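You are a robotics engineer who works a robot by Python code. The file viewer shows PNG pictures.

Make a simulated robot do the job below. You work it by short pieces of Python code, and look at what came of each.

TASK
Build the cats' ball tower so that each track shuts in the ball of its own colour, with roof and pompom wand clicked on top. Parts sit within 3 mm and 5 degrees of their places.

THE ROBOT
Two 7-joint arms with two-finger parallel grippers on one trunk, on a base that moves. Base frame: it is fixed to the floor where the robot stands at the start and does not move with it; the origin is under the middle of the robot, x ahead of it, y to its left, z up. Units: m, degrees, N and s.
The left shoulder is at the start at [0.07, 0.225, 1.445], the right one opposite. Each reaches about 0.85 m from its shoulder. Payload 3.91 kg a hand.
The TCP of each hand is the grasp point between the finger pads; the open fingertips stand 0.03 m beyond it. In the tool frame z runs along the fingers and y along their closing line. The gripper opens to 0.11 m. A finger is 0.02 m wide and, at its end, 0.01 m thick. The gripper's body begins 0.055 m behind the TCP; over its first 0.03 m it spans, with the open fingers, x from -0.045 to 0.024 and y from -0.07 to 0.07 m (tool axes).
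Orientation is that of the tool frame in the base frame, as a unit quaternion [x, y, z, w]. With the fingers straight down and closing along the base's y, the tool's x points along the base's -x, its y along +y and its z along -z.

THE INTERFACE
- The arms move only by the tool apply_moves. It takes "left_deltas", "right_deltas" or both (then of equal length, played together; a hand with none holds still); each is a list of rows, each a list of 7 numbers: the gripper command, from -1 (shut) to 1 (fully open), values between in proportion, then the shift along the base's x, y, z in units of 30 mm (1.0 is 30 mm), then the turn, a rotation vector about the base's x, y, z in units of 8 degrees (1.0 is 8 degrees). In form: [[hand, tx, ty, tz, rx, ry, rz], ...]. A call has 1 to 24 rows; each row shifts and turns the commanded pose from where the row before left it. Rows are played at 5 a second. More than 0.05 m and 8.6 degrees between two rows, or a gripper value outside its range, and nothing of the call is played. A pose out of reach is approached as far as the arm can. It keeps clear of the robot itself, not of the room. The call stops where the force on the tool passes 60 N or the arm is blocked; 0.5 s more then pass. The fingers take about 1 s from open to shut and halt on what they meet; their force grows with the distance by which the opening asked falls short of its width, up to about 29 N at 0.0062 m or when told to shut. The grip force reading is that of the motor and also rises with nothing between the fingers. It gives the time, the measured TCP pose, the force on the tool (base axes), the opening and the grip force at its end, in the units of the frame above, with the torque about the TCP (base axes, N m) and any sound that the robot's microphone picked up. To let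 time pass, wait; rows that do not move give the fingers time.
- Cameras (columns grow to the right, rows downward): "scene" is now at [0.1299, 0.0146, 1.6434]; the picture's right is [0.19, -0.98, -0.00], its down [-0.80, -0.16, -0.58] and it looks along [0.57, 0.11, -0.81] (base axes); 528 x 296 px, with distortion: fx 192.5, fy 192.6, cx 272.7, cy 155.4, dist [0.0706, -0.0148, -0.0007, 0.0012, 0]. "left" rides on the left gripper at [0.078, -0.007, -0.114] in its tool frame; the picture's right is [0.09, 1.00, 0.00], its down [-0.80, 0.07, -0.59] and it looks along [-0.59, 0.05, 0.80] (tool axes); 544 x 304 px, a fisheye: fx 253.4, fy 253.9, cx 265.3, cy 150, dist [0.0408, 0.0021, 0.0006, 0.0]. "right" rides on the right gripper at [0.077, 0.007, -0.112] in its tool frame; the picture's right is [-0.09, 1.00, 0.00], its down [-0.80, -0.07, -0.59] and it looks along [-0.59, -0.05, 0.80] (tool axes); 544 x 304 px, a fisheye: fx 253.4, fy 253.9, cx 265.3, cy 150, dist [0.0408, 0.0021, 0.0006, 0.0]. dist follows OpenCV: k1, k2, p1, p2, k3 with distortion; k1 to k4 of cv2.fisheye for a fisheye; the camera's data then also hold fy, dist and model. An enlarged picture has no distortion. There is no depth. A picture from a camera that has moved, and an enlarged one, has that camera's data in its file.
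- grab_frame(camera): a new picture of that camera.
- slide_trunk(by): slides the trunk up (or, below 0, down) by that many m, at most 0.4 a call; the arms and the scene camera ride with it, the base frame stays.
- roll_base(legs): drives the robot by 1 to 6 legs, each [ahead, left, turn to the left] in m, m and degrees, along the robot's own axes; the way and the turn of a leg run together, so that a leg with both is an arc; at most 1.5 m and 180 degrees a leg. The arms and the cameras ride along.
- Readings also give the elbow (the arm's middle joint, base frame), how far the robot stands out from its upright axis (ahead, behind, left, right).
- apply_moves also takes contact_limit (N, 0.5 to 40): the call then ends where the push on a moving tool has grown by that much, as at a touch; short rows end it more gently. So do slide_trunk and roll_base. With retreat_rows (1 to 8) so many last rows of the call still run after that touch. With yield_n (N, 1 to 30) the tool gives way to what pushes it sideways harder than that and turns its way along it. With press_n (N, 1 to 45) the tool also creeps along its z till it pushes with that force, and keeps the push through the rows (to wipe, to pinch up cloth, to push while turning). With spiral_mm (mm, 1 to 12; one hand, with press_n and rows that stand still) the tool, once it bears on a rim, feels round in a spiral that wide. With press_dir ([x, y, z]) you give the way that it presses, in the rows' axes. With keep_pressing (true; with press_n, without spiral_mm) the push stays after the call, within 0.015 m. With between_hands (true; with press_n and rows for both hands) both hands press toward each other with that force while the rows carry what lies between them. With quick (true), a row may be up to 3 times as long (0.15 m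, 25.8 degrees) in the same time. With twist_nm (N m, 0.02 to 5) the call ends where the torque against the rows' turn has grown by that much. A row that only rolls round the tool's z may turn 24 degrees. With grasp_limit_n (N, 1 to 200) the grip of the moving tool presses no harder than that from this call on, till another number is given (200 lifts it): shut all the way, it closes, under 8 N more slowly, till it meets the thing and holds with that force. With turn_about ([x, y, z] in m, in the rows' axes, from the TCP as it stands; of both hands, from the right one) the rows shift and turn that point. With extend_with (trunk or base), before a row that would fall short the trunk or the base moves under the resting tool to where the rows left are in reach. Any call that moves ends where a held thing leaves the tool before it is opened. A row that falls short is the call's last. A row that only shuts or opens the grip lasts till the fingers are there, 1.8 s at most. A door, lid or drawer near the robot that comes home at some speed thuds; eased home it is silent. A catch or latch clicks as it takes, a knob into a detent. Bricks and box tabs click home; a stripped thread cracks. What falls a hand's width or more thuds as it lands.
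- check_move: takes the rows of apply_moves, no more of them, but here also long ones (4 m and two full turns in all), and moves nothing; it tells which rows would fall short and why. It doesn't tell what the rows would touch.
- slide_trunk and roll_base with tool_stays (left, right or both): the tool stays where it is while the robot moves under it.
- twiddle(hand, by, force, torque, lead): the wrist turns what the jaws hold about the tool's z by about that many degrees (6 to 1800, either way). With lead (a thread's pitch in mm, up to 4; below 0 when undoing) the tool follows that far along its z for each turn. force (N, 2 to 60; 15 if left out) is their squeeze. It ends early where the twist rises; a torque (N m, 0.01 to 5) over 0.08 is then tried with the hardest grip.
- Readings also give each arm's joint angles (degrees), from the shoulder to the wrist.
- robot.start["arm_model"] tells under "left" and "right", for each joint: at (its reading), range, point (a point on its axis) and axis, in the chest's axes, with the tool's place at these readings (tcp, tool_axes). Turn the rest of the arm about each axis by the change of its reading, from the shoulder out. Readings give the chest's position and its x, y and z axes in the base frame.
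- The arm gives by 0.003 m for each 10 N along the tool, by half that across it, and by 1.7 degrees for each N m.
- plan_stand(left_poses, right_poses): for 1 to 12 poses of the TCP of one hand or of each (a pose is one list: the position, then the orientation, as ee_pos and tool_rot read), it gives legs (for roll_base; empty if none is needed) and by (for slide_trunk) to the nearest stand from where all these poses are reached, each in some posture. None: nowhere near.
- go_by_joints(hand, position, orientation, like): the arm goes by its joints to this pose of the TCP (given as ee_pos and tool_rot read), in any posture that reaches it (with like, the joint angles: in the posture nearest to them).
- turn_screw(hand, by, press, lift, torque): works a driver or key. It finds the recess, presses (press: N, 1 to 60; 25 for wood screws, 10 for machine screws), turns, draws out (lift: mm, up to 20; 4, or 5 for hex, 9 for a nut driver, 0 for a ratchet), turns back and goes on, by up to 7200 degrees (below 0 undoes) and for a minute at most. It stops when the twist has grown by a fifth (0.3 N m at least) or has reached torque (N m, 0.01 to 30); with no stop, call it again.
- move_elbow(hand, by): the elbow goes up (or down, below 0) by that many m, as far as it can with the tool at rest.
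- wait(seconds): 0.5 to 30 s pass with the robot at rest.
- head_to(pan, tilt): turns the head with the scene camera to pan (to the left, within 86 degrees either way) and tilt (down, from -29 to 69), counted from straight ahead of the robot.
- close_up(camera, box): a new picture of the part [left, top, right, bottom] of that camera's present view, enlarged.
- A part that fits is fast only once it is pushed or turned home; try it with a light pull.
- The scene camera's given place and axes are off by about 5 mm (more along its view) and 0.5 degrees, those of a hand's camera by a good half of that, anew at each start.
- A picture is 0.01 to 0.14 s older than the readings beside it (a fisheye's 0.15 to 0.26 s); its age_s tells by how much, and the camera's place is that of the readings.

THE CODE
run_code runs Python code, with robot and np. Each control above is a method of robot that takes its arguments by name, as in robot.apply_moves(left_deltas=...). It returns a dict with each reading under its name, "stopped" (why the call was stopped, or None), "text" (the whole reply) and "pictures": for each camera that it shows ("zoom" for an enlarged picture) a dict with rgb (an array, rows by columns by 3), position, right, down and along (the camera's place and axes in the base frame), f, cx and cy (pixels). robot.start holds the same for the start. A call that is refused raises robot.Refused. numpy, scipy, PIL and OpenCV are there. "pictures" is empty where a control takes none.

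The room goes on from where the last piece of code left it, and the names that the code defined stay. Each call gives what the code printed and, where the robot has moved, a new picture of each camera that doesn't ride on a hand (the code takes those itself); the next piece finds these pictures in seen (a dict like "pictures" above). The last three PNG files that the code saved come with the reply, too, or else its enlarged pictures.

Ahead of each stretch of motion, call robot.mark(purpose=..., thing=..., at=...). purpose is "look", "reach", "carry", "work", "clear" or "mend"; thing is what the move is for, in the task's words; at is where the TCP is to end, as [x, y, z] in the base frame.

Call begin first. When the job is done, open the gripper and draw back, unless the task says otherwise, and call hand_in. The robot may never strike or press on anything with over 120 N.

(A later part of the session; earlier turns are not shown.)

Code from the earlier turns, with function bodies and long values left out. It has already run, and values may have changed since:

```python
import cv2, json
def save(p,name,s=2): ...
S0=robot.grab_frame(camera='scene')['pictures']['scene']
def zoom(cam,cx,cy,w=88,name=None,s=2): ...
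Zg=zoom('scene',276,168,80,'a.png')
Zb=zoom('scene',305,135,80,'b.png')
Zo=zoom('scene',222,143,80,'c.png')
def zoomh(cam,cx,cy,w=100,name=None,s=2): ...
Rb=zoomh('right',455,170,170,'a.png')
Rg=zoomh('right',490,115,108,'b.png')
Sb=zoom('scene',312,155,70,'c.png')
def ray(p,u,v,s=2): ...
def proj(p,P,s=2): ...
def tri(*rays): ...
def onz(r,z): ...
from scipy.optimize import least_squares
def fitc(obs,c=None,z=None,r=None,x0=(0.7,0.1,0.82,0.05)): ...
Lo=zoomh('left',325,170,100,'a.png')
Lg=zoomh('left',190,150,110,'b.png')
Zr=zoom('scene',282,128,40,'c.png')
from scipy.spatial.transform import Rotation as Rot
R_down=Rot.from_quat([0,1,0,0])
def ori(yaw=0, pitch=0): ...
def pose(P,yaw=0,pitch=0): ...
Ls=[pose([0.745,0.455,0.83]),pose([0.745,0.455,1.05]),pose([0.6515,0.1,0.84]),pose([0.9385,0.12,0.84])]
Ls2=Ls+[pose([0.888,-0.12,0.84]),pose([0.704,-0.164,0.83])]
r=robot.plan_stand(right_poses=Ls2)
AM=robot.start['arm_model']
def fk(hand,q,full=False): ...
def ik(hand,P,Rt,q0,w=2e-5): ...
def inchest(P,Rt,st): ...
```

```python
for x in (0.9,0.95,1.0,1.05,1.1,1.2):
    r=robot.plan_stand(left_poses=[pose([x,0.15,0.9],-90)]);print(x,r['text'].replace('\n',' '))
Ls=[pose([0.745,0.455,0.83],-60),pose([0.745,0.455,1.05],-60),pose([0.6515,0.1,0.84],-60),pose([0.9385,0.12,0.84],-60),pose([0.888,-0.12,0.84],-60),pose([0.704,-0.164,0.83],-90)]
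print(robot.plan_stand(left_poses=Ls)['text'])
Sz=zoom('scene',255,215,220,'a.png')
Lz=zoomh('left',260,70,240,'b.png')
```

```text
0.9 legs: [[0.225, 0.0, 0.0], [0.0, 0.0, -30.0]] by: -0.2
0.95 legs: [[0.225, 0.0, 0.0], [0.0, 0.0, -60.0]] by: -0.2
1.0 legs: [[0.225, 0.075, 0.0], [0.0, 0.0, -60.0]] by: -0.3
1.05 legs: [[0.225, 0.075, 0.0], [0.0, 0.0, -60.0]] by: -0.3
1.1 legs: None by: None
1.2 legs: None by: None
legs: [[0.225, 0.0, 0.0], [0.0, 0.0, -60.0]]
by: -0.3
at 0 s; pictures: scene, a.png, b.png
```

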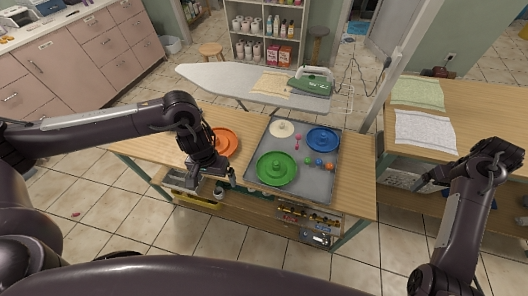

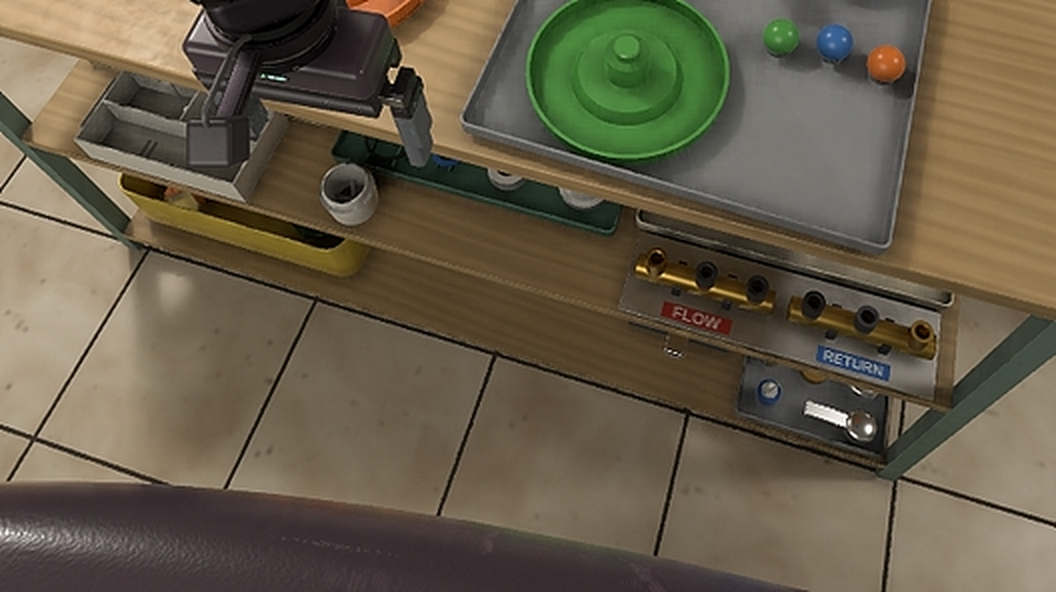

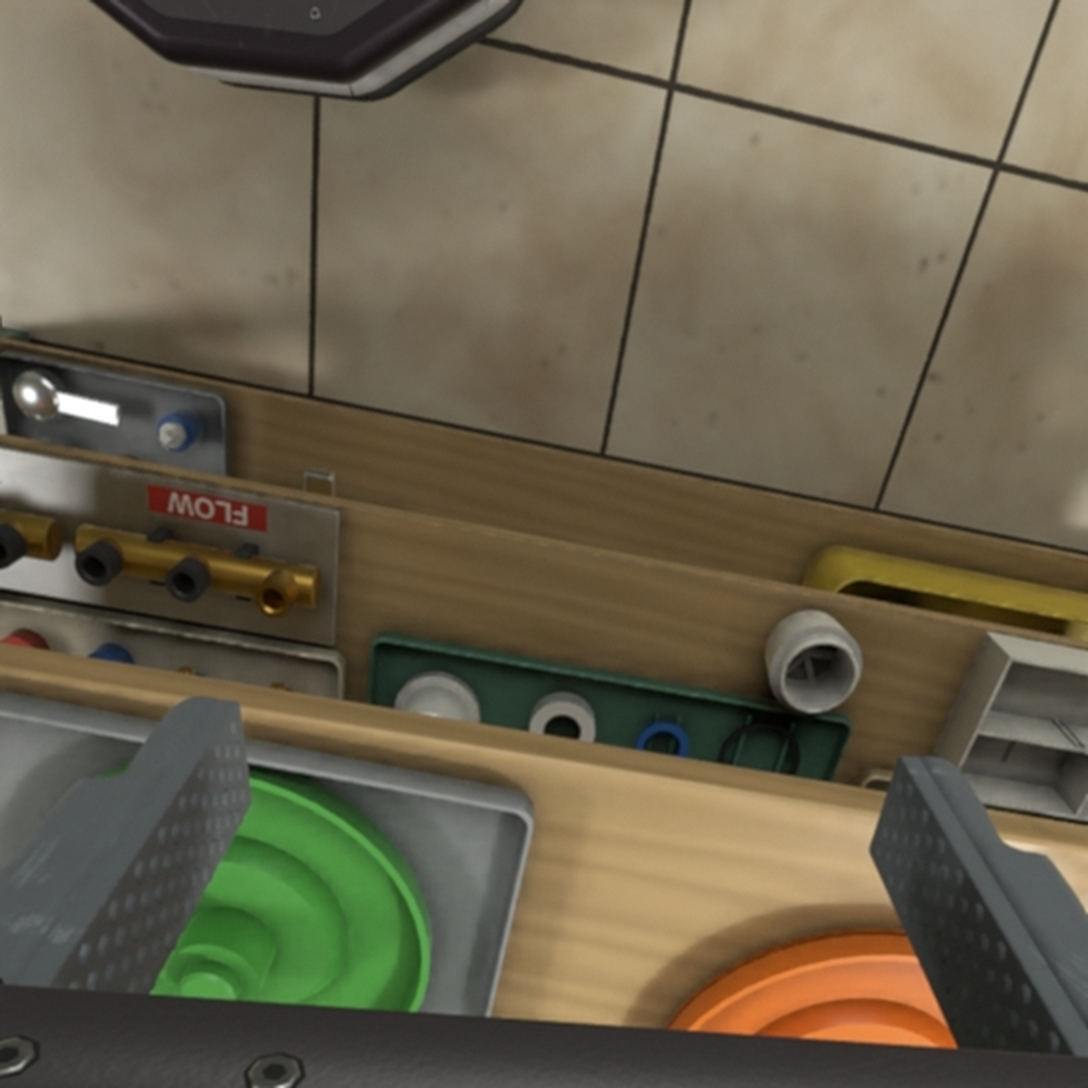

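```python
for zz in (0.05,0.2): print([onz(ray(Lz,*uv),zz) for uv in [(215,82),(375,100),(510,22),(175,65),(340,82)]])
print('edge',[onz(ray(Lz,*uv),0.79) for uv in [(0,660),(400,728),(850,798)]])
T={'oball':([0.704,-0.164,0.83],-90,0),'gtrack':([0.6515,0.1,0.843],-60,0),'btrack':([0.888,-0.12,0.843],-60,0),'btrack_up':([0.888,-0.12,0.98],-60,0),'roof':([0.9385,0.12,0.843],-60,0),'t0':([0.745,0.455,0.88],-60,0),'t3':([0.745,0.455,1.02],-60,0)}
rg=np.array(AM['left']['range'])
for st in [(0.2,0.0,-30,-0.2),(0.2,0.0,-45,-0.2),(0.2,0.0,-45,-0.25),(0.2,0,-45,-0.3),(0.2,-0.05,-35,-0.25)]:
    print(st)
    for k,(P,yw,pt) in T.items():
        Pc,Rc=inchest(P,ori(yw,pt).as_matrix(),st)
        q,e=ik('left',Pc,Rc,np.array([70,60,-80,70,-60,0,30.]))
        print('  ',k,q.round().astype(int),round(e,4),fk('left',q,1)[2][3].round(2))
```

```text
[array([ 0.2605, -0.0831,  0.05  ]), array([0.2602, 0.0637, 0.05  ]), array([0.1952, 0.1863, 0.05  ]), array([ 0.2518, -0.1181,  0.05  ]), array([0.2502, 0.0319, 0.05  ])]
[array([ 0.268 , -0.0398,  0.2   ]), array([0.2677, 0.088 , 0.2   ]), array([0.2111, 0.1948, 0.2   ]), array([ 0.2604, -0.0703,  0.2   ]), array([0.259 , 0.0604, 0.2   ])]
edge [array([0.5122, 0.0052, 0.79  ]), array([0.5303, 0.1883, 0.79  ]), array([0.5491, 0.4148, 0.79  ])]
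(0.2, 0.0, -30, -0.2)
   oball [ 69  23 -86  72 -80 -16  77] 0.0 [ 0.33  0.33 -0.1 ]
   gtrack [ 60  75 -86 119 -71 -18 100] 0.0 [ 0.15  0.51 -0.05]
   btrack [  81    5 -133   20  -63   36   87] 0.0001 [ 0.36  0.23 -0.06]
   btrack_up [  96   13 -117   33  -81   25   81] 0.0001 [0.36 0.27 0.03]
   roof [ 74  37 -89  24 -75   2  48] 0.0 [ 0.31  0.39 -0.07]
   t0 [ 65 103 -93  80 -63  10  39] 0.0 [0.02 0.52 0.02]
   t3 [ 48 113 -61  84 -81  16  37] 0.0 [-0.    0.51  0.07]
(0.2, 0.0, -45, -0.2)
   oball [ 65  48 -84  90 -77 -16  85] 0.0 [ 0.26  0.43 -0.09]
   gtrack [ 59 100 -96 127 -57 -17  97] 0.0 [0.04 0.52 0.01]
   btrack [ 70  43 -80  48 -78  -8  78] 0.0 [ 0.29  0.41 -0.08]
   btrack_up [ 101   47 -113   63  -81   13   91] 0.0 [0.28 0.43 0.04]
   roof [ 64  69 -82  52 -72   3  57] 0.0 [ 0.18  0.5  -0.05]
   t0 [  71  122 -109   79  -57   16   35] 0.0 [-0.07  0.49  0.04]
   t3 [ 66 130 -83  82 -81  16  28] 0.0 [-0.1   0.47  0.07]
(0.2, 0.0, -45, -0.25)
   oball [ 75  50 -88  96 -81 -11  90] 0.0 [ 0.27  0.44 -0.05]
   gtrack [ 64 105 -90 133 -67 -12 100] 0.0 [0.01 0.52 0.03]
   btrack [ 79  46 -88  55 -81  -3  83] 0.0 [ 0.28  0.43 -0.04]
   btrack_up [ 113   45 -124   65  -81   22   92] 0.0 [0.28 0.42 0.08]
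   roof [ 70  73 -80  56 -79   0  58] 0.0 [ 0.17  0.51 -0.03]
   t0 [ 71 126 -99  81 -67  15  32] 0.0 [-0.09  0.48  0.05]
   t3 [ 54 133 -75  82 -81  25  29] 0.0 [-0.09  0.46  0.12]
(0.2, 0, -45, -0.3)
   oball [ 89  51 -99 100 -81  -2  95] 0.0 [ 0.27  0.44 -0.  ]
   gtrack [ 69 109 -83 137 -77  -5 104] 0.0 [-0.01  0.52  0.03]
   btrack [  92   48 -103   60  -81    7   88] 0.0 [0.28 0.43 0.  ]
   btrack_up [ 123   41 -135   65  -81   31   92] 0.0 [0.27 0.41 0.12]
   roof [  95   75 -106   61  -81    7   62] 0.0 [0.16 0.51 0.  ]
   t0 [ 71 129 -90  81 -77  14  29] 0.0 [-0.1   0.47  0.06]
   t3 [ 44 137 -70  81 -81  34  28] 0.0 [-0.07  0.44  0.15]
(0.2, -0.05, -35, -0.25)
   oball [ 76  43 -91  94 -81 -10  85] 0.0 [ 0.29  0.41 -0.05]
   gtrack [ 65  97 -87 129 -70 -11  94] 0.0 [0.05 0.53 0.01]
   btrack [ 80  35 -90  48 -81  -2  77] 0.0 [ 0.32  0.38 -0.04]
   btrack_up [ 109   35 -121   59  -81   24   87] 0.0 [0.31 0.38 0.08]
   roof [ 75  59 -83  44 -81  -1  49] 0.0 [ 0.23  0.47 -0.04]
   t0 [ 67 112 -92  72 -70  15  27] 0.0 [-0.02  0.51  0.04]
   t3 [ 41 121 -62  73 -81  27  25] 0.0 [-0.02  0.49  0.11]
at 0 s; pictures: none, as the robot has not moved
```

```python
robot.mark(purpose='reach',thing='orange ball',at=[0.663,-0.05,1.10])
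r=robot.roll_base(legs=[[0.188,0.05,-38]]);print(r['text'])
LA=robot.grab_frame(camera='left')['pictures']['left']
robot.mark(purpose='look',thing='ball tower parts',at=list(r['left_ee_pos']))
r=robot.head_to(pan=60,tilt=54);print(r['text'])
last=r
save(LA,'l.png')
```

```text
clock: 2.3
left_ee_pos: [0.6628, -0.0422, 1.1001]
left_tool_rot: [0.316, 0.949, 0.0, 0.0]
left_contact_force: [0.4, -0.1, 0.1]
left_wrist_torque: [0.0, 0.04, 0.01]
left_width: 0.11
left_finger_force: 0.1
left_joint angles: [73.5, 62.8, -86.6, 115.6, -82.9, -11.7, 141.9]
left_elbow: [0.6539, 0.2406, 1.4027]
right_ee_pos: [0.329, -0.6772, 1.0623]
right_tool_rot: [0.316, 0.949, 0.0, 0.0]
right_contact_force: [0.2, 0.7, -0.2]
right_wrist_torque: [-0.03, -0.03, 0.0]
right_width: 0.1101
right_finger_force: 0.1
right_joint angles: [20.6, 12.6, 20.1, 81.3, 15.6, -105.5, -38.3]
right_elbow: [0.1614, -0.365, 1.1815]
trunk travel left (down, up): [-0.94, 0.0]
robot x, y, heading: [0.1917, -0.013, -36.9]
stands out: [0.561, 0.265, 0.551, 0.519]
chest position: [0.1939, -0.0145, 1.4442]
chest axes: [[0.8001, -0.5998, -0.0022], [0.5998, 0.8002, -0.0002], [0.0019, -0.0011, 1.0]]
head pan, tilt: [11.1, 54.0]
clock: 3.9
left_ee_pos: [0.663, -0.0434, 1.0988]
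left_tool_rot: [0.316, 0.949, 0.0, -0.001]
left_contact_force: [-0.3, 0.8, -0.4]
left_wrist_torque: [0.03, 0.03, -0.02]
left_width: 0.11
left_finger_force: 0.0
left_joint angles: [73.5, 62.7, -86.6, 115.4, -82.9, -11.7, 141.8]
left_elbow: [0.6533, 0.2406, 1.4062]
right_ee_pos: [0.3304, -0.6797, 1.0617]
right_tool_rot: [0.316, 0.949, 0.0, 0.0]
right_contact_force: [-0.2, -0.3, -0.1]
right_wrist_torque: [0.01, 0.0, 0.01]
right_width: 0.1101
right_finger_force: 0.1
right_joint angles: [20.8, 12.7, 20.1, 81.1, 15.6, -105.4, -38.3]
right_elbow: [0.1614, -0.365, 1.1815]
trunk travel left (down, up): [-0.94, 0.0]
robot x, y, heading: [0.1919, -0.013, -36.9]
stands out: [0.564, 0.265, 0.551, 0.519]
chest position: [0.196, -0.0158, 1.4441]
chest axes: [[0.8001, -0.5999, -0.0038], [0.5999, 0.8001, -0.0001], [0.0031, -0.0022, 1.0]]
head pan, tilt: [59.9, 54.0]
at 4 s; pictures: scene, l.png
```

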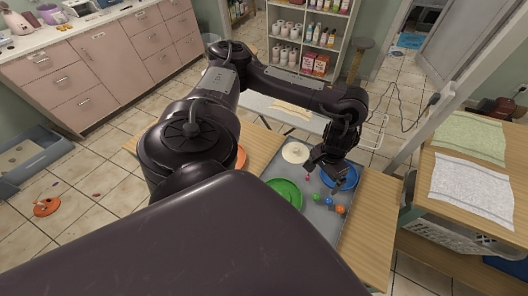

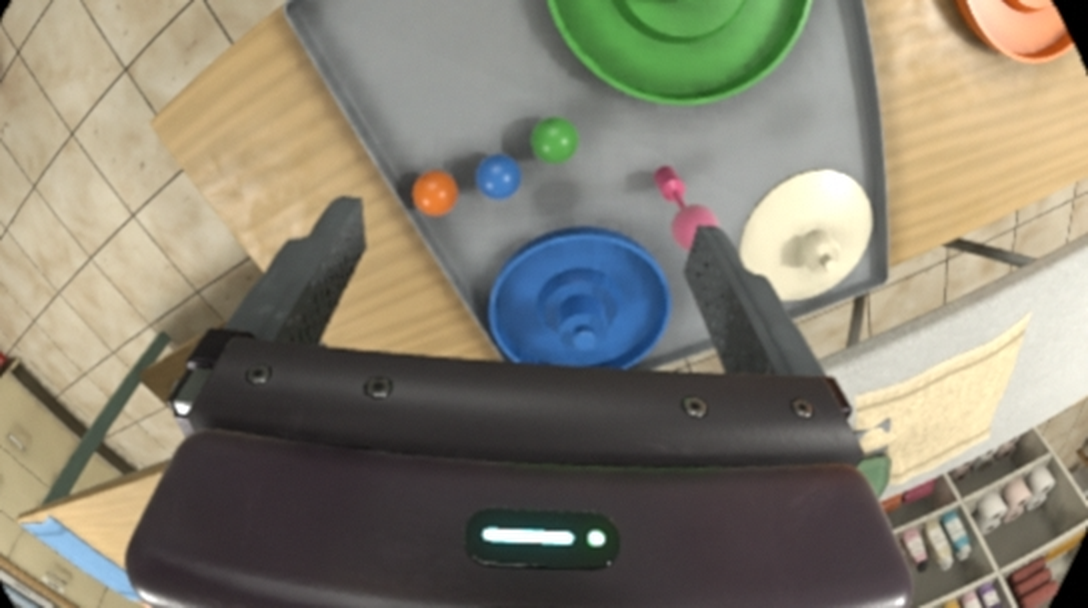

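```python
A1=zoomh('left',280,105,170,'a.png')
A2=zoomh('left',385,100,120,'b.png')
A3=zoomh('left',503,24,80,'c.png')
for p in (A1,A2,A3): print({a:b for a,b in p.items() if a!='rgb'},p['rgb'].shape)
```

```text
{'position': array([ 5.9800e-01, -8.0000e-04,  1.2118e+00]), 'right': array([5.268e-01, 8.500e-01, 2.000e-04]), 'down': array([ 0.6846, -0.4245,  0.5926]), 'along': array([ 0.5038, -0.312 , -0.8055]), 'f': 749.8, 'cx': 221.5, 'cy': 417.1, 'age_s': 0.164} (544, 544, 3)
{'position': array([ 5.9800e-01, -8.0000e-04,  1.2118e+00]), 'right': array([5.268e-01, 8.500e-01, 2.000e-04]), 'down': array([ 0.6846, -0.4245,  0.5926]), 'along': array([ 0.5038, -0.312 , -0.8055]), 'f': 867.5, 'cx': -208.4, 'cy': 474.9, 'age_s': 0.164} (544, 544, 3)
{'position': array([ 5.9800e-01, -8.0000e-04,  1.2118e+00]), 'right': array([5.268e-01, 8.500e-01, 2.000e-04]), 'down': array([ 0.6846, -0.4245,  0.5926]), 'along': array([ 0.5038, -0.312 , -0.8055]), 'f': 337.3, 'cx': -179.5, 'cy': 723.2, 'age_s': 0.164} (544, 544, 3)
at 4 s; pictures: a.png, b.png, c.png
```

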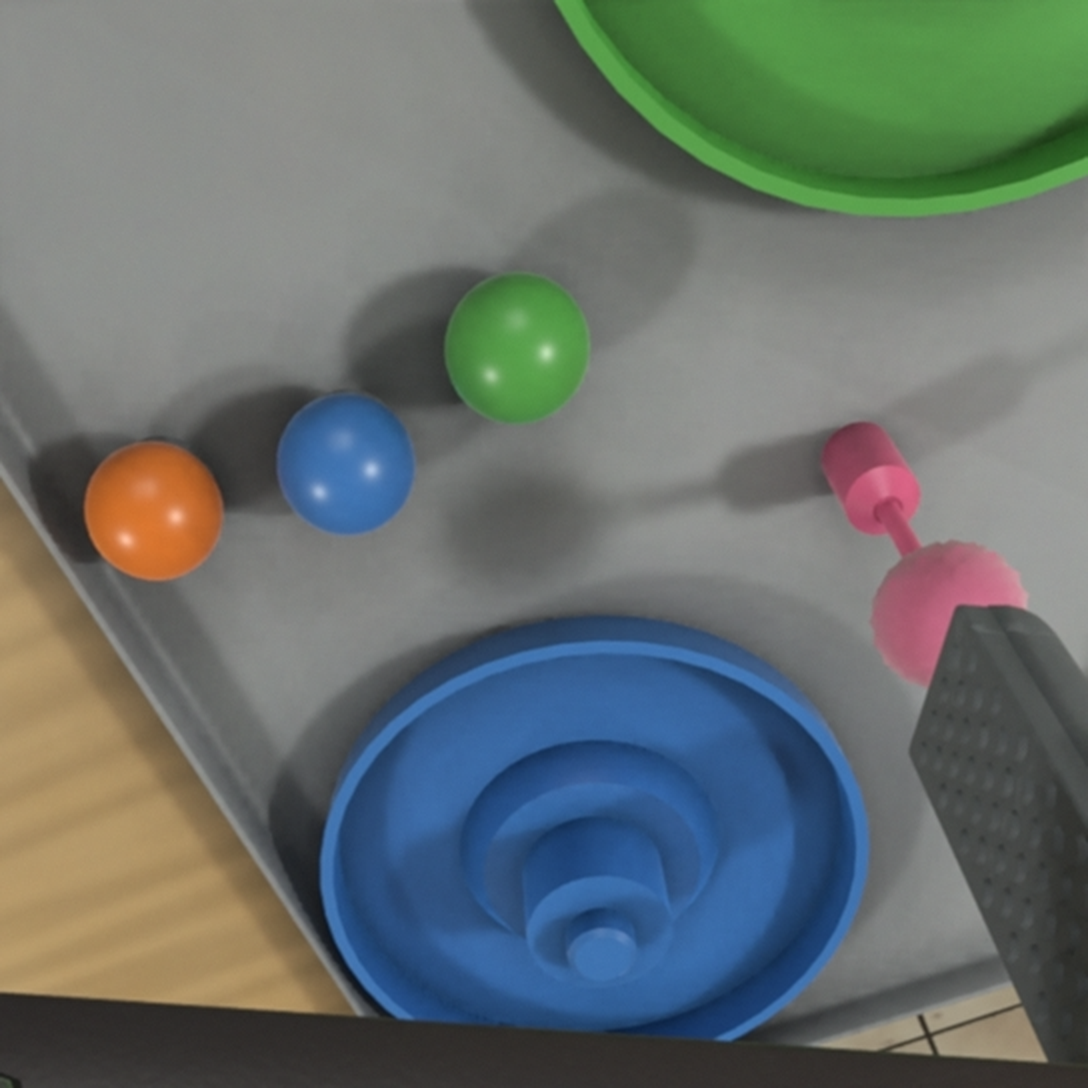

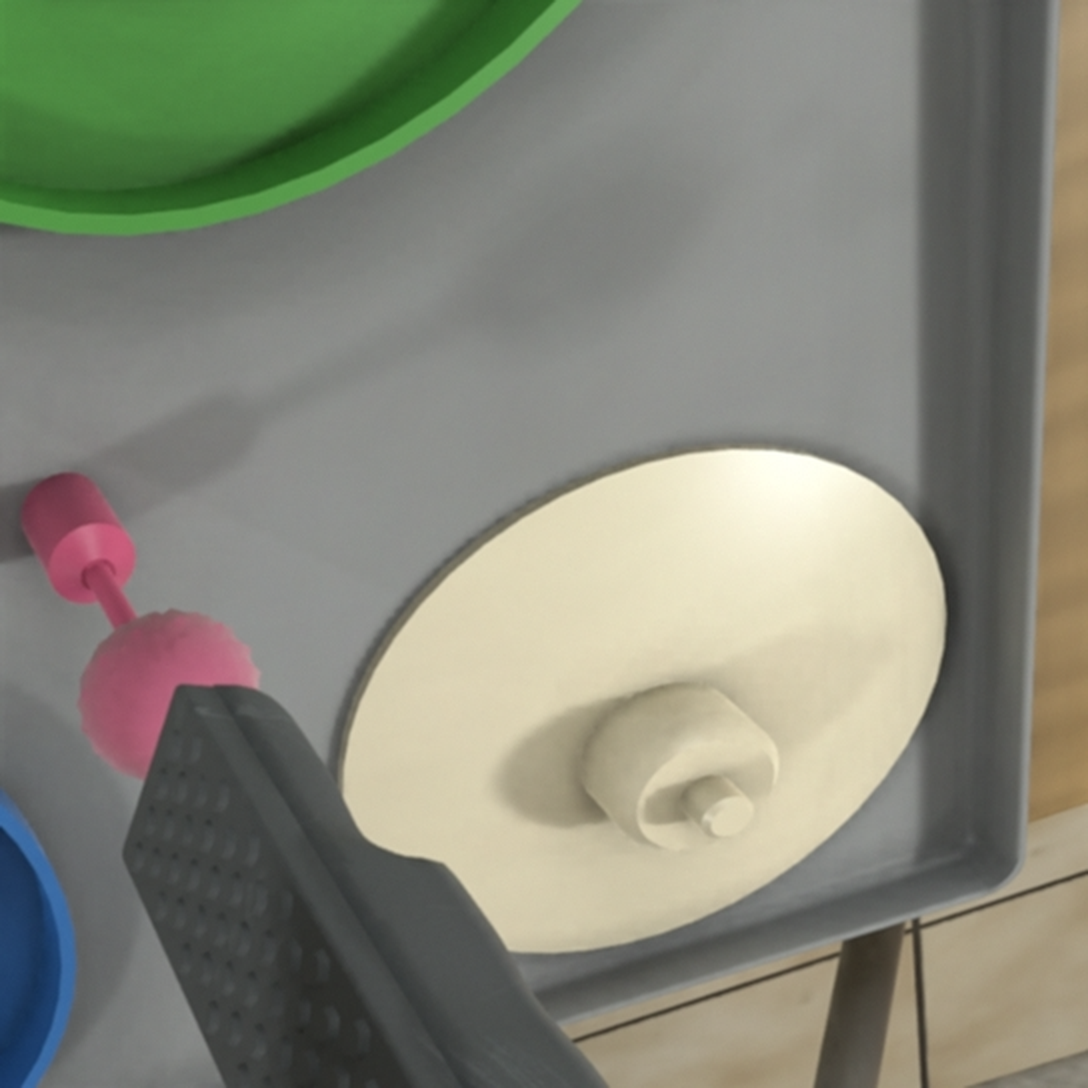

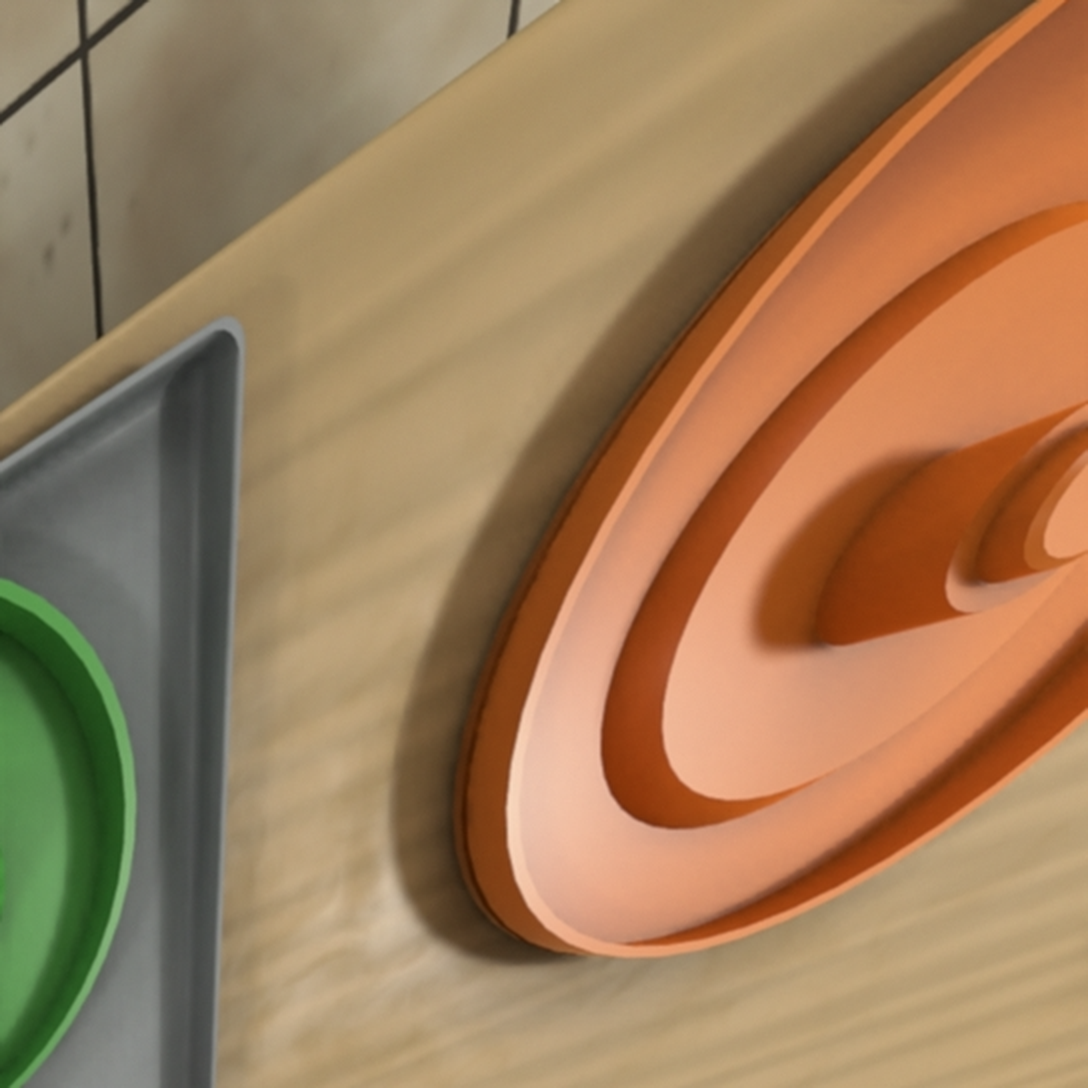

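```python
OBS=[('gball','scene',Sb,466,380),('gball','right',Rb,422,415),('gball','left',A1,517.5,347.5),
('bball','scene',Sb,631,398),('bball','right',Rb,310,428),('bball','left',A1,346,463),
('oball','scene',Sb,790,463),('oball','right',Rb,218,410),('oball','left',A1,153.5,510.5),
('pom','scene',Zb,445,319),('pom','right',Rb,595,629),('pom','left',A1,949,614),
('neck','scene',Zb,429,418),('neck','right',Rb,494,546),('neck','left',A1,888,512),
('rpeg','scene',Zr,523,154),('rpeg','right',Rb,576,698),('rpeg','left',A2,732,816),
('gpeg','scene',Zg,530,223),('gpeg','right',Rg,836,620),('gpeg','left',Lg,405,762),
('bpeg','scene',Zb,776,279),('bpeg','left',A1,602,957)]
CIRC=[] # (name, cam, pic, pts)
CIRC+= [('grim','scene',Zg,[(256,290),(806,290),(530,63),(530,528)]),('grim','right',Rg,[(357,700),(480,797),(975,254),(700,338),(900,634)]),
 ('grim','left',A1,[(556,2),(700,160),(900,217),(1086,175)]),('grim','left',Lg,[(510,249),(720,345),(860,478),(933,680),(903,795)]),('grim','left',A3,[(135,800),(2,579),(100,963)]),
 ('orim','scene',Zo,[(490,86),(734,280),(690,160),(680,400),(590,472),(400,98)]),('orim','left',Lo,[(213,665),(330,577),(550,486),(740,466)]),('orim','left',A3,[(506,820),(640,957),(900,858),(1086,722),(676,403),(826,212)]),
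 ('brim','scene',Zb,[(546,335),(975,370),(740,188),(790,506)]),('brim','left',A1,[(321,870),(868,845),(600,642),(740,1038),(400,1018)])]
X0={'gball':[0.719,-0.054,0.814],'bball':[0.722,-0.11,0.815],'oball':[0.704,-0.164,0.816],'pom':[0.804,0.012,0.891],'neck':[0.804,0.012,0.83],'rpeg':[0.9385,0.12,0.842],'gpeg':[0.6515,0.1,0.851],'bpeg':[0.888,-0.12,0.851],
'grim':[0.6515,0.1,0.812,0.105],'orim':[0.745,0.455,0.812,0.12],'brim':[0.888,-0.12,0.812,0.09]}
CAL={c:np.zeros(6) for c in ('scene','left','right')}
def cor(p,cam,c=None):
    c=CAL[cam] if c is None else c
    M=np.stack([p['right'],p['down'],p['along']],1)
    M2=M@cv2.Rodrigues(c[3:].copy())[0]
    q=dict(p);q['position']=p['position']+M@c[:3];q['right'],q['down'],q['along']=M2.T
    return q
EXTRA=[lambda X:(X['gball'][2]-X['bball'][2])/2e-4,lambda X:(X['gball'][2]-X['oball'][2])/2e-4,lambda X:(X['gpeg'][2]-X['bpeg'][2])/2e-4,lambda X:(X['grim'][2]-X['brim'][2])/2e-4,
 lambda X:(X['pom'][:2]-X['neck'][:2])/2e-4,lambda X:(X['gpeg'][:2]-X['grim'][:2])/2e-4,lambda X:(X['bpeg'][:2]-X['brim'][:2])/2e-4]
def BA(verbose=True):
    names=list(X0); cams=list(CAL)
    def un(x):
        C={c:x[6*i:6*i+6] for i,c in enumerate(cams)};k=18;X={}
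        for n in names: X[n]=x[k:k+len(X0[n])];k+=len(X0[n])
        return C,X
    def f(x,rep=False):
        C,X=un(x);R=[]
        for c in cams:
            sg=1 if c=='scene' else 0.6
            R+=list(C[c][:3]/(0.004*sg))+list(C[c][3:]/(0.006*sg))
        for n,c,p,u,v in OBS:
            o,d=ray(cor(p,c,C[c]),u,v);w=X[n]-o;dist=w@d;e=w-dist*d
            R+=list(e/(0.0003+0.0008*dist))
            if rep and np.linalg.norm(e)>0.0012: print('  res',n,c,(e*1000).round(1))
        for n,c,p,pts in CIRC:
            pc=cor(p,c,C[c]);es=[]
            for u,v in pts:
                o,d=ray(pc,u,v);t=(X[n][2]-o[2])/d[2];e=np.linalg.norm((o+t*d)[:2]-X[n][:2])-X[n][3]
                R.append(e/(0.0004+0.001*t));es.append(e)
            if rep and np.abs(es).max()>0.0012: print('  res',n,c,(np.array(es)*1000).round(1))
        for g in EXTRA: R+=list(np.atleast_1d(g(X)))
        return np.array(R)
    x0=np.concatenate([CAL[c] for c in cams]+[np.array(X0[n],float) for n in names])
    s=least_squares(f,x0,x_scale=0.001);C,X=un(s.x);f(s.x,verbose)
    sd=np.sqrt(np.diag(np.linalg.inv(s.jac.T@s.jac)));Cs,Xs=un(sd)
    for c in cams:
        CAL[c]=C[c].copy()
        if verbose: print(c,(C[c][:3]*1000).round(1),np.degrees(C[c][3:]).round(2),'sd',(Cs[c][:3]*1000).round(1))
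    for n in names:
        X0[n]=X[n].copy()
        if verbose: print(n,X[n].round(4),(Xs[n]*1000).round(1))
BA()
```

```text
res orim scene [-0.4  1.   0.3  0.  -1.3 -1.1]
  res brim scene [ 0.1 -0.1 -0.3 -1.6]
scene [ 1.3  1.4 -1.6] [ 0.2  -0.14  0.26] sd [3.  2.9 2.4]
left [ 1.5 -1.   0.8] [ 0.14 -0.14 -0.13] sd [2.  1.7 1.8]
right [-0.8 -0.8 -1.9] [0.02 0.23 0.18] sd [1.7 1.7 1.9]
gball [ 0.7179 -0.0521  0.8174] [2.5 1.8 2.7]
bball [ 0.7208 -0.1082  0.8174] [2.5 1.7 2.7]
oball [ 0.704  -0.1617  0.8174] [2.4 1.6 2.7]
pom [0.8028 0.0131 0.8943] [2.8 2.  2.5]
neck [0.8028 0.0131 0.8342] [2.8 2.  2.8]
rpeg [0.9374 0.1208 0.8462] [4.  2.8 3.2]
gpeg [0.6501 0.1009 0.8554] [2.3 2.  2.5]
bpeg [ 0.8857 -0.1198  0.8554] [3.2 1.9 2.5]
grim [0.6501 0.1009 0.8166 0.1052] [2.3 2.  2.5 0.5]
orim [0.7409 0.4565 0.8204 0.1204] [2.9 3.5 3.  0.7]
brim [ 0.8858 -0.1198  0.8166  0.0904] [3.2 1.9 2.6 0.6]
at 4 s; pictures: none, as the robot has not moved
```

```python
from scipy.spatial.transform import Slerp
def G(w): return float(np.clip(w/0.055-1,-1,1))
def cur(): return np.array(last['left_ee_pos']),Rot.from_quat(last['left_tool_rot'])
def path(wps,R1=None,g=1.0,v=0.04,rad=0.04,rspan=(0,1),nmin=2,g0=None,gat=0,P0=None,R0=None):
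    if P0 is None: P0,R0=cur()
    W=[np.array(P0,float)]+[np.array(w,float) for w in wps]
    pts=[W[0]]
    for i in range(1,len(W)-1):
        a,b,c=W[i-1:i+2];la=np.linalg.norm(b-a);lc=np.linalg.norm(c-b)
        p=b+(a-b)/la*min(rad,la*0.5);q=b+(c-b)/lc*min(rad,lc*0.5)
        pts+=[(1-t)**2*p+2*t*(1-t)*b+t*t*q for t in np.linspace(0,1,12)]
    pts=np.array(pts+[W[-1]]);s=np.r_[0,np.cumsum(np.linalg.norm(np.diff(pts,axis=0),axis=1))]
    rv=(R1*R0.inv()).as_rotvec(degrees=True) if R1 is not None else np.zeros(3)
    for n in range(nmin,80):
        sp=np.minimum(1,np.minimum(np.arange(n)+1,n-np.arange(n))/3.0);u=np.r_[0,np.cumsum(sp)]/sp.sum()
        PP=np.stack([np.interp(u*s[-1],s,pts[:,k]) for k in range(3)],1)
        ur=np.clip((u-rspan[0])/(rspan[1]-rspan[0]),0,1)
        dP=np.diff(PP,axis=0);dR=np.diff(ur)[:,None]*rv
        if np.linalg.norm(dP,axis=1).max()<=v and np.linalg.norm(dR,axis=1).max()<=8.3: break
    return [[float(g if (g0 is None or u[i]>=gat) else g0)]+list(map(float,dP[i]/0.03))+list(map(float,dR[i]/8)) for i in range(n)]
def brief(r):
    keep=[l for l in r['text'].split('\n') if not l.startswith(('right_','stands','chest axes','head pan','robot x','trunk tr'))]
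    print(' | '.join(keep))
def do(rows,**k):
    global last
    for i in range(0,len(rows),24):
        last=robot.apply_moves(left_deltas=rows[i:i+24],**k)
        if last['stopped']: break
    brief(last);return last
def still(g,n=2): return [[g,0,0,0,0,0,0]]*n
def chk(poses,g=0):
    P,R=cur();rows=[]
    for P1,R1 in poses:
        rows.append([g]+list(map(float,(np.array(P1)-P)/0.03))+list(map(float,(R1*R.inv()).as_rotvec(degrees=True)/8)));P,R=np.array(P1),R1
    print(robot.check_move(left_deltas=rows)['text'])
robot.mark(purpose='reach',thing='orange ball',at=[0.663,-0.043,0.90])
last=robot.slide_trunk(by=-0.2);brief(last)
RV=ori(-90)
chk([([0.704,-0.162,0.89],RV),([0.704,-0.162,0.832],RV),([0.704,-0.162,0.96],RV),([0.68,0.15,0.96],RV),([0.741,0.456,0.95],RV),([0.741,0.37,0.84],RV),([0.741,0.37,0.93],RV),([0.65,0.1,0.93],RV),([0.65,0.1,0.845],RV),([0.65,0.1,1.0],RV),([0.886,-0.12,1.0],RV),([0.886,-0.12,0.845],RV),([0.937,0.12,0.845],RV),([0.937,0.12,1.0],RV),([0.741,0.456,1.05],RV)])
```

```text
clock: 6.8 | left_ee_pos: [0.6624, -0.043, 0.9009] | left_tool_rot: [0.316, 0.949, 0.0, -0.001] | left_contact_force: [0.6, -0.2, -0.5] | left_wrist_torque: [-0.02, -0.01, 0.02] | left_width: 0.11 | left_finger_force: 0.0 | left_joint angles: [73.3, 62.8, -86.2, 115.4, -83.1, -11.6, 141.7] | left_elbow: [0.6563, 0.2416, 1.2007] | chest position: [0.1941, -0.0143, 1.2455]
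left hand would fall short: row 4, 5, 6, 7, 8, 11, 12, 13, 14 (row 4: joint 5 at its end (1 is at the shoulder); short by 0.071 m and 0.0 degrees; another posture of the arm reaches the last pose; with extend_with the robot looks for a place from which the rows are in reach)
at 7 s; pictures: scene
```

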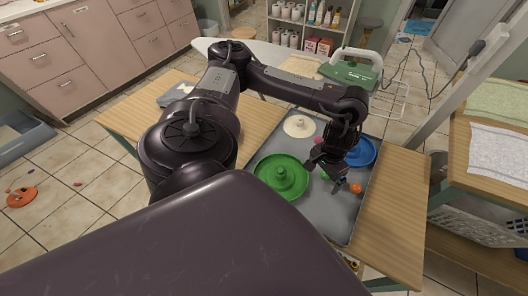

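```python
for pt in (0,8,12,15,20):
    Ra,Rt_,Rg_,Rb_,Rr_=ori(-85,pt),ori(-20,pt),ori(-70,pt),ori(-50,pt),ori(-30,pt)
    print(pt)
    chk([([0.704,-0.162,0.89],Ra),([0.704,-0.162,0.832],Ra),([0.704,-0.162,0.92],Ra),([0.66,0.1,0.92],Rg_),([0.741,0.456,0.93],Rt_),([0.741,0.37,0.84],Rt_),([0.741,0.37,0.91],Rt_),([0.65,0.1,0.91],Rg_),([0.65,0.1,0.845],Rg_),([0.65,0.1,0.94],Rg_),([0.741,0.456,0.94],Rt_),([0.741,0.456,0.97],Rt_),([0.886,-0.12,0.97],Rb_),([0.886,-0.12,0.845],Rb_),([0.886,-0.12,0.99],Rb_),([0.741,0.456,1.0],Rt_),([0.937,0.12,0.95],Rr_),([0.937,0.12,0.845],Rr_),([0.937,0.12,1.0],Rr_),([0.741,0.456,1.05],Rt_)])
zoom('scene',180,98,70,'a.png');
```

```text
0
Traceback (most recent call last):
  File "code16", line 5, in <module>
    chk([([0.704,-0.162,0.89],Ra),([0.704,-0.162,0.832],Ra),([0.704,-0.162,0.92],Ra),([0.66,0.1,0.92],Rg_),([0.741,0.456,0.93],Rt_),([0.741,0.37,0.84],Rt_),([0.741,0.37,0.91],Rt_),([0.65,0.1,0.91],Rg_),([0.65,0.1,0.845],Rg_),([0.65,0.1,0.94],Rg_),([0.741,0.456,0.94],Rt_),([0.741,0.456,0.97],Rt_),([0.886,-0.12,0.97],Rb_),([0.886,-0.12,0.845],Rb_),([0.886,-0.12,0.99],Rb_),([0.741,0.456,1.0],Rt_),([0.937,0.12,0.95],Rr_),([0.937,0.12,0.845],Rr_),([0.937,0.12,1.0],Rr_),([0.741,0.456,1.05],Rt_)])
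    ~~~^^^^^^^^^^^^^^^^^^^^^^^^^^^^^^^^^^^^^^^^^^^^^^^^^^^^^^^^^^^^^^^^^^^^^^^^^^^^^^^^^^^^^^^^^^^^^^^^^^^^^^^^^^^^^^^^^^^^^^^^^^^^^^^^^^^^^^^^^^^^^^^^^^^^^^^^^^^^^^^^^^^^^^^^^^^^^^^^^^^^^^^^^^^^^^^^^^^^^^^^^^^^^^^^^^^^^^^^^^^^^^^^^^^^^^^^^^^^^^^^^^^^^^^^^^^^^^^^^^^^^^^^^^^^^^^^^^^^^^^^^^^^^^^^^^^^^^^^^^^^^^^^^^^^^^^^^^^^^^^^^^^^^^^^^^^^^^^^^^^^^^^^^^^^^^^^^^^^^^^^^^^^^^^^^^^^^^^^^^^^^^^^^^^^^^^^^^^^^^^^^^^^^^^^^^^^^^^^^^^^^^^^^^^^^^^^^^^^^^^^^^^^^^^^^^^^^^^^^^^^^^^^^^^^^^^^^^^^^^^^^^^^^^^^
  File "code15", line 36, in chk
    print(robot.check_move(left_deltas=rows)['text'])
          ~~~~~~~~~~~~~~~~^^^^^^^^^^^^^^^^^^
Refused: row 19 goes too far
at 7 s; pictures: scene
```

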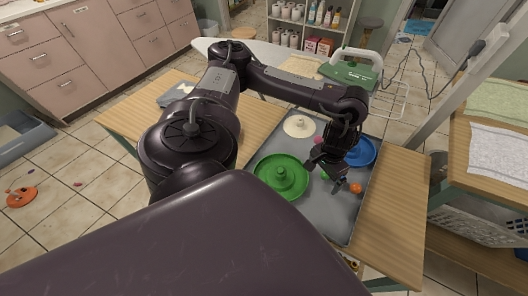

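```python
for pt in (0,8,12,15,20):
    Ra,Rt_,Rg_,Rb_,Rr_=ori(-85,pt),ori(-20,pt),ori(-70,pt),ori(-50,pt),ori(-30,pt)
    print(pt)
    chk([([0.704,-0.162,0.89],Ra),([0.704,-0.162,0.832],Ra),([0.704,-0.162,0.92],Ra),([0.66,0.1,0.92],Rg_),([0.741,0.456,0.93],Rt_),([0.741,0.37,0.84],Rt_),([0.741,0.37,0.91],Rt_),([0.65,0.1,0.91],Rg_),([0.65,0.1,0.845],Rg_),([0.65,0.1,0.94],Rg_),([0.741,0.456,0.94],Rt_)])
    chk([([0.886,-0.12,0.93],Rb_),([0.886,-0.12,0.845],Rb_),([0.886,-0.12,0.99],Rb_),([0.741,0.456,1.0],Rt_),([0.937,0.12,0.95],Rr_),([0.937,0.12,0.845],Rr_),([0.937,0.12,1.0],Rr_),([0.741,0.456,1.05],Rt_)])
zoom('scene',180,98,70,'a.png');
```

```text
0
every row is in reach
left hand would fall short: row 4, 5, 8 (row 4: joint 3, 5 at its end (1 is at the shoulder); short by 0.323 m and 16.0 degrees; another posture of the arm reaches the last pose; with extend_with the robot looks for a place from which the rows are in reach)
8
every row is in reach
left hand would fall short: row 4, 5, 8 (row 4: joint 5 at its end (1 is at the shoulder); short by 0.33 m and 17.0 degrees; another posture of the arm reaches the last pose; with extend_with the robot looks for a place from which the rows are in reach)
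12
every row is in reach
every row is in reach
15
every row is in reach
every row is in reach
20
every row is in reach
every row is in reach
at 7 s; pictures: scene, a.png
```

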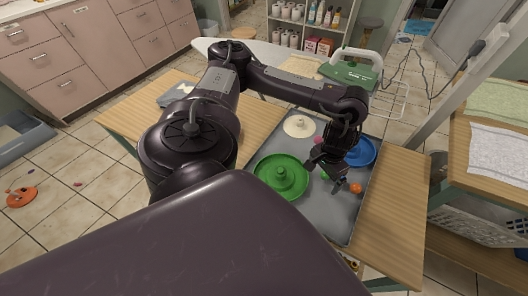

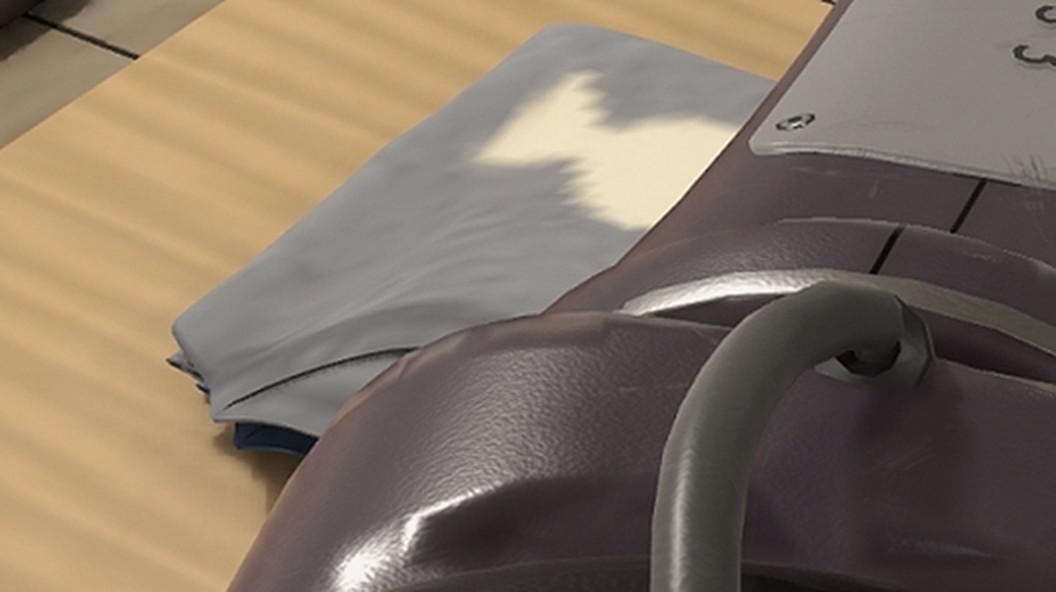

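```python
print('tray wall',[onz(ray(cor(A1,'left'),*uv),0.814) for uv in [(5,452),(180,718),(360,990)]])
def tz(R): return R.as_matrix()[:,2]
Ra=ori(-88,12)
Pb=X0['oball']-0.018*tz(Ra)
Ph=Pb-0.045*tz(Ra)
robot.mark(purpose='reach',thing='orange ball',at=list(map(float,Pb)))
rows=path([Ph-0.02*tz(Ra),Ph],Ra,G(0.062));print(len(rows))
do(rows)
def look(P,w=120,name='a.png',cam='left'):
    f=robot.grab_frame(camera=cam)['pictures'][cam]
    u,v=proj(cor(f,cam),np.array(P,float),1)[0]
    H,W=f['rgb'].shape[:2];h=w*H/W
    u=np.clip(u,w/2,W-w/2);v=np.clip(v,h/2,H-h/2)
    p=robot.close_up(camera=cam,box=[float(u-w/2),float(v-h/2),float(u+w/2),float(v+h/2)])['pictures']['zoom']
    p['tcp']=cur()
    if name: save(p,name)
    return p
B1=look(X0['oball'],220)
print(proj(cor(B1,'left'),np.array([X0['oball'],X0['bball'],X0['gball']])))
```

```text
tray wall [array([ 0.6696, -0.1873,  0.814 ]), array([ 0.7636, -0.1991,  0.814 ]), array([ 0.8871, -0.2143,  0.814 ])]
9
clock: 9.6 | left_ee_pos: [0.7017, -0.1486, 0.8771] | left_tool_rot: [0.69, 0.716, -0.072, 0.076] | left_contact_force: [0.8, 0.7, -0.3] | left_wrist_torque: [-0.02, 0.0, 0.03] | left_width: 0.062 | left_finger_force: 0.0 | left_joint angles: [78.9, 51.9, -96.0, 100.6, -64.4, -8.8, 85.0] | left_elbow: [0.674, 0.1868, 1.2048] | left joints allow a turn about the tool's z of: [270.0, -90.0] | chest position: [0.1944, -0.0148, 1.2458]
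[[ 544.594017    571.15548405]
 [ 716.7639839   264.88124641]
 [ 823.65878419 -321.75166821]]
at 10 s; pictures: scene, a.png
```

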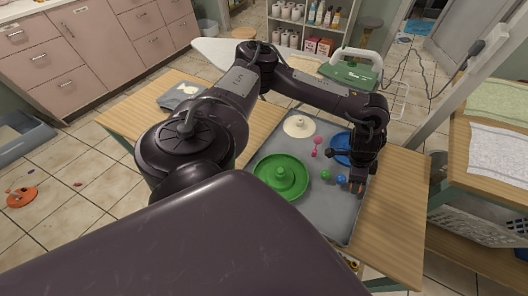

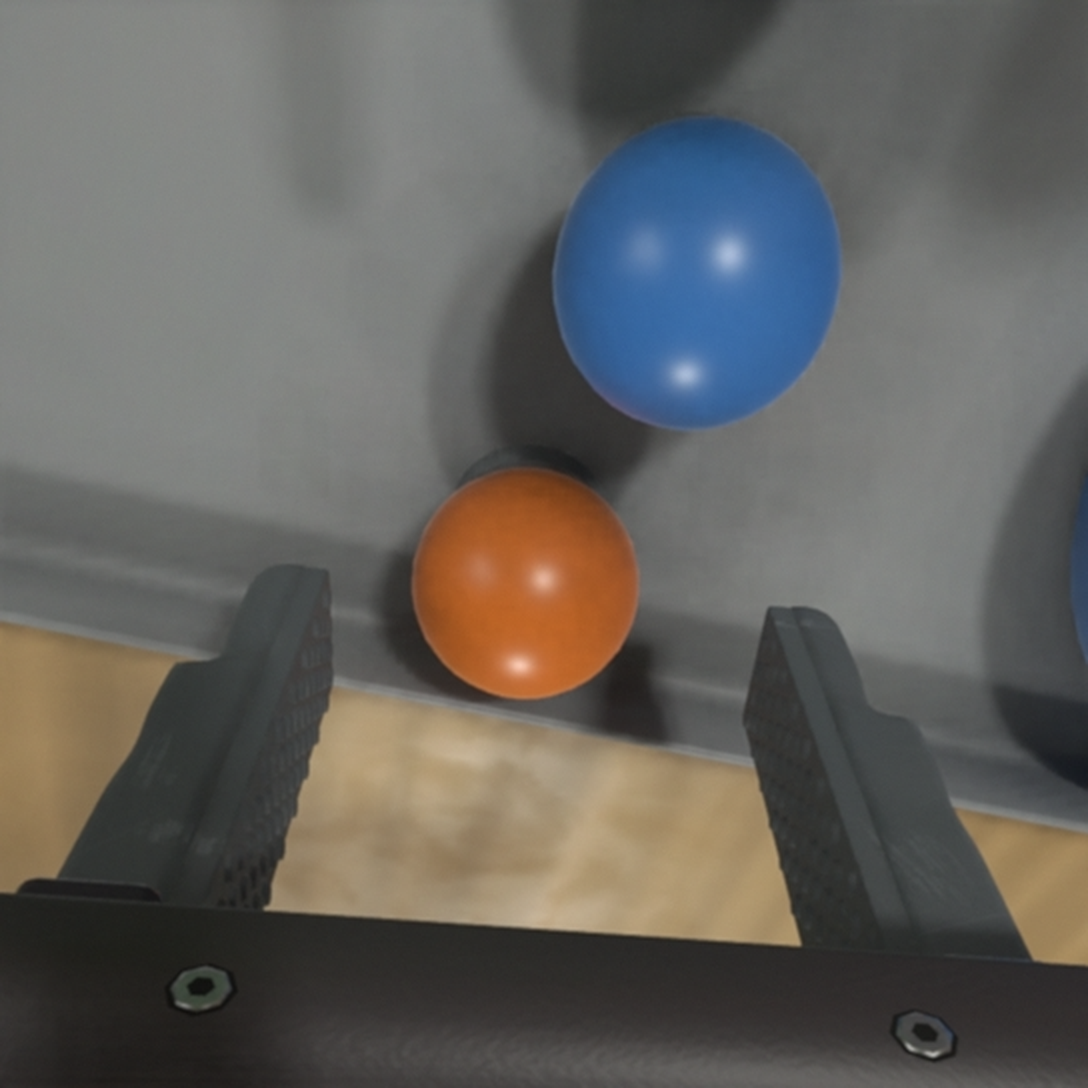

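```python
def sph(p,pts):
    D=np.array([ray(p,u,v)[1] for u,v in pts]);a=np.linalg.lstsq(D,np.ones(len(D)),rcond=None)[0]
    c=1/np.linalg.norm(a);d=a*c;dist=0.019/np.sqrt(1-c*c)
    return tuple(proj(p,p['position']+d)[0]),dist
uv,d1=sph(B1,[(412,583),(639,583),(526,467),(525,699)]);OBS.append(('oball','left',B1,*uv))
uv,d2=sph(B1,[(553,283),(841,262),(705,116),(689,431)]);OBS.append(('bball','left',B1,*uv))
P,R=B1['tcp']
tips=np.array([[0.01,-0.031,0.03],[-0.01,-0.031,0.03],[0.01,0.031,0.03],[-0.01,0.031,0.03]])
print(proj(B1,P+R.apply(tips)).round(1));print(proj(cor(B1,'left'),P+R.apply(tips)).round(1))
BA()
print(proj(cor(B1,'left'),P+R.apply(tips)).round(1))
print(d1,np.linalg.norm(X0['oball']-cor(B1,'left')['position']),d2,np.linalg.norm(X0['bball']-cor(B1,'left')['position']))
B2=look(X0['bpeg'],110,'b.png')
S1=look([0.77,0.06,0.83],150,'c.png','scene')
print(R.inv().apply(B1['position']-P))
```

```text
[[325.2 570.9]
 [329.1 692.7]
 [761.3 605.8]
 [735.  722.8]]
[[316.7 579.5]
 [321.2 701.4]
 [755.  615.3]
 [729.  732.4]]
  res orim scene [-0.3  1.1  0.5 -0.  -1.3 -0.9]
  res brim scene [ 0.1  0.1 -0.4 -1.6]
scene [ 1.1  1.8 -0.8] [ 0.1  -0.16  0.14] sd [2.9 2.9 2.4]
left [ 1.6 -2.8 -0.9] [ 0.18 -0.25 -0.3 ] sd [1.  1.5 1.5]
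right [ 0.8 -1.6 -2.9] [0.06 0.33 0.1 ] sd [1.5 1.6 1.8]
gball [ 0.7144 -0.0514  0.8195] [1.  1.1 1.8]
bball [ 0.7173 -0.1072  0.8195] [0.9 1.  1.8]
oball [ 0.7005 -0.1606  0.8195] [0.9 1.  1.8]
pom [0.7989 0.0138 0.8958] [1.3 1.2 2. ]
neck [0.7989 0.0138 0.8359] [1.3 1.2 2.1]
rpeg [0.9321 0.1209 0.848 ] [2.1 1.8 2.6]
gpeg [0.6465 0.1007 0.8574] [1.1 1.  1.7]
bpeg [ 0.8813 -0.1184  0.8574] [1.4 1.2 1.8]
grim [0.6465 0.1006 0.8187 0.1047] [1.1 1.  1.7 0.3]
orim [0.737  0.4553 0.8207 0.1198] [2.1 1.9 2.5 0.5]
brim [ 0.8814 -0.1184  0.8187  0.0899] [1.4 1.2 1.7 0.4]
[[321.6 594.8]
 [325.5 714.3]
 [754.9 631. ]
 [729.1 745.9]]
0.18999581976190646 0.1907147200698795 0.16520114198502217 0.16529889088300362
[ 0.08026482 -0.00623843 -0.11382201]
at 10 s; pictures: b.png, c.png
```

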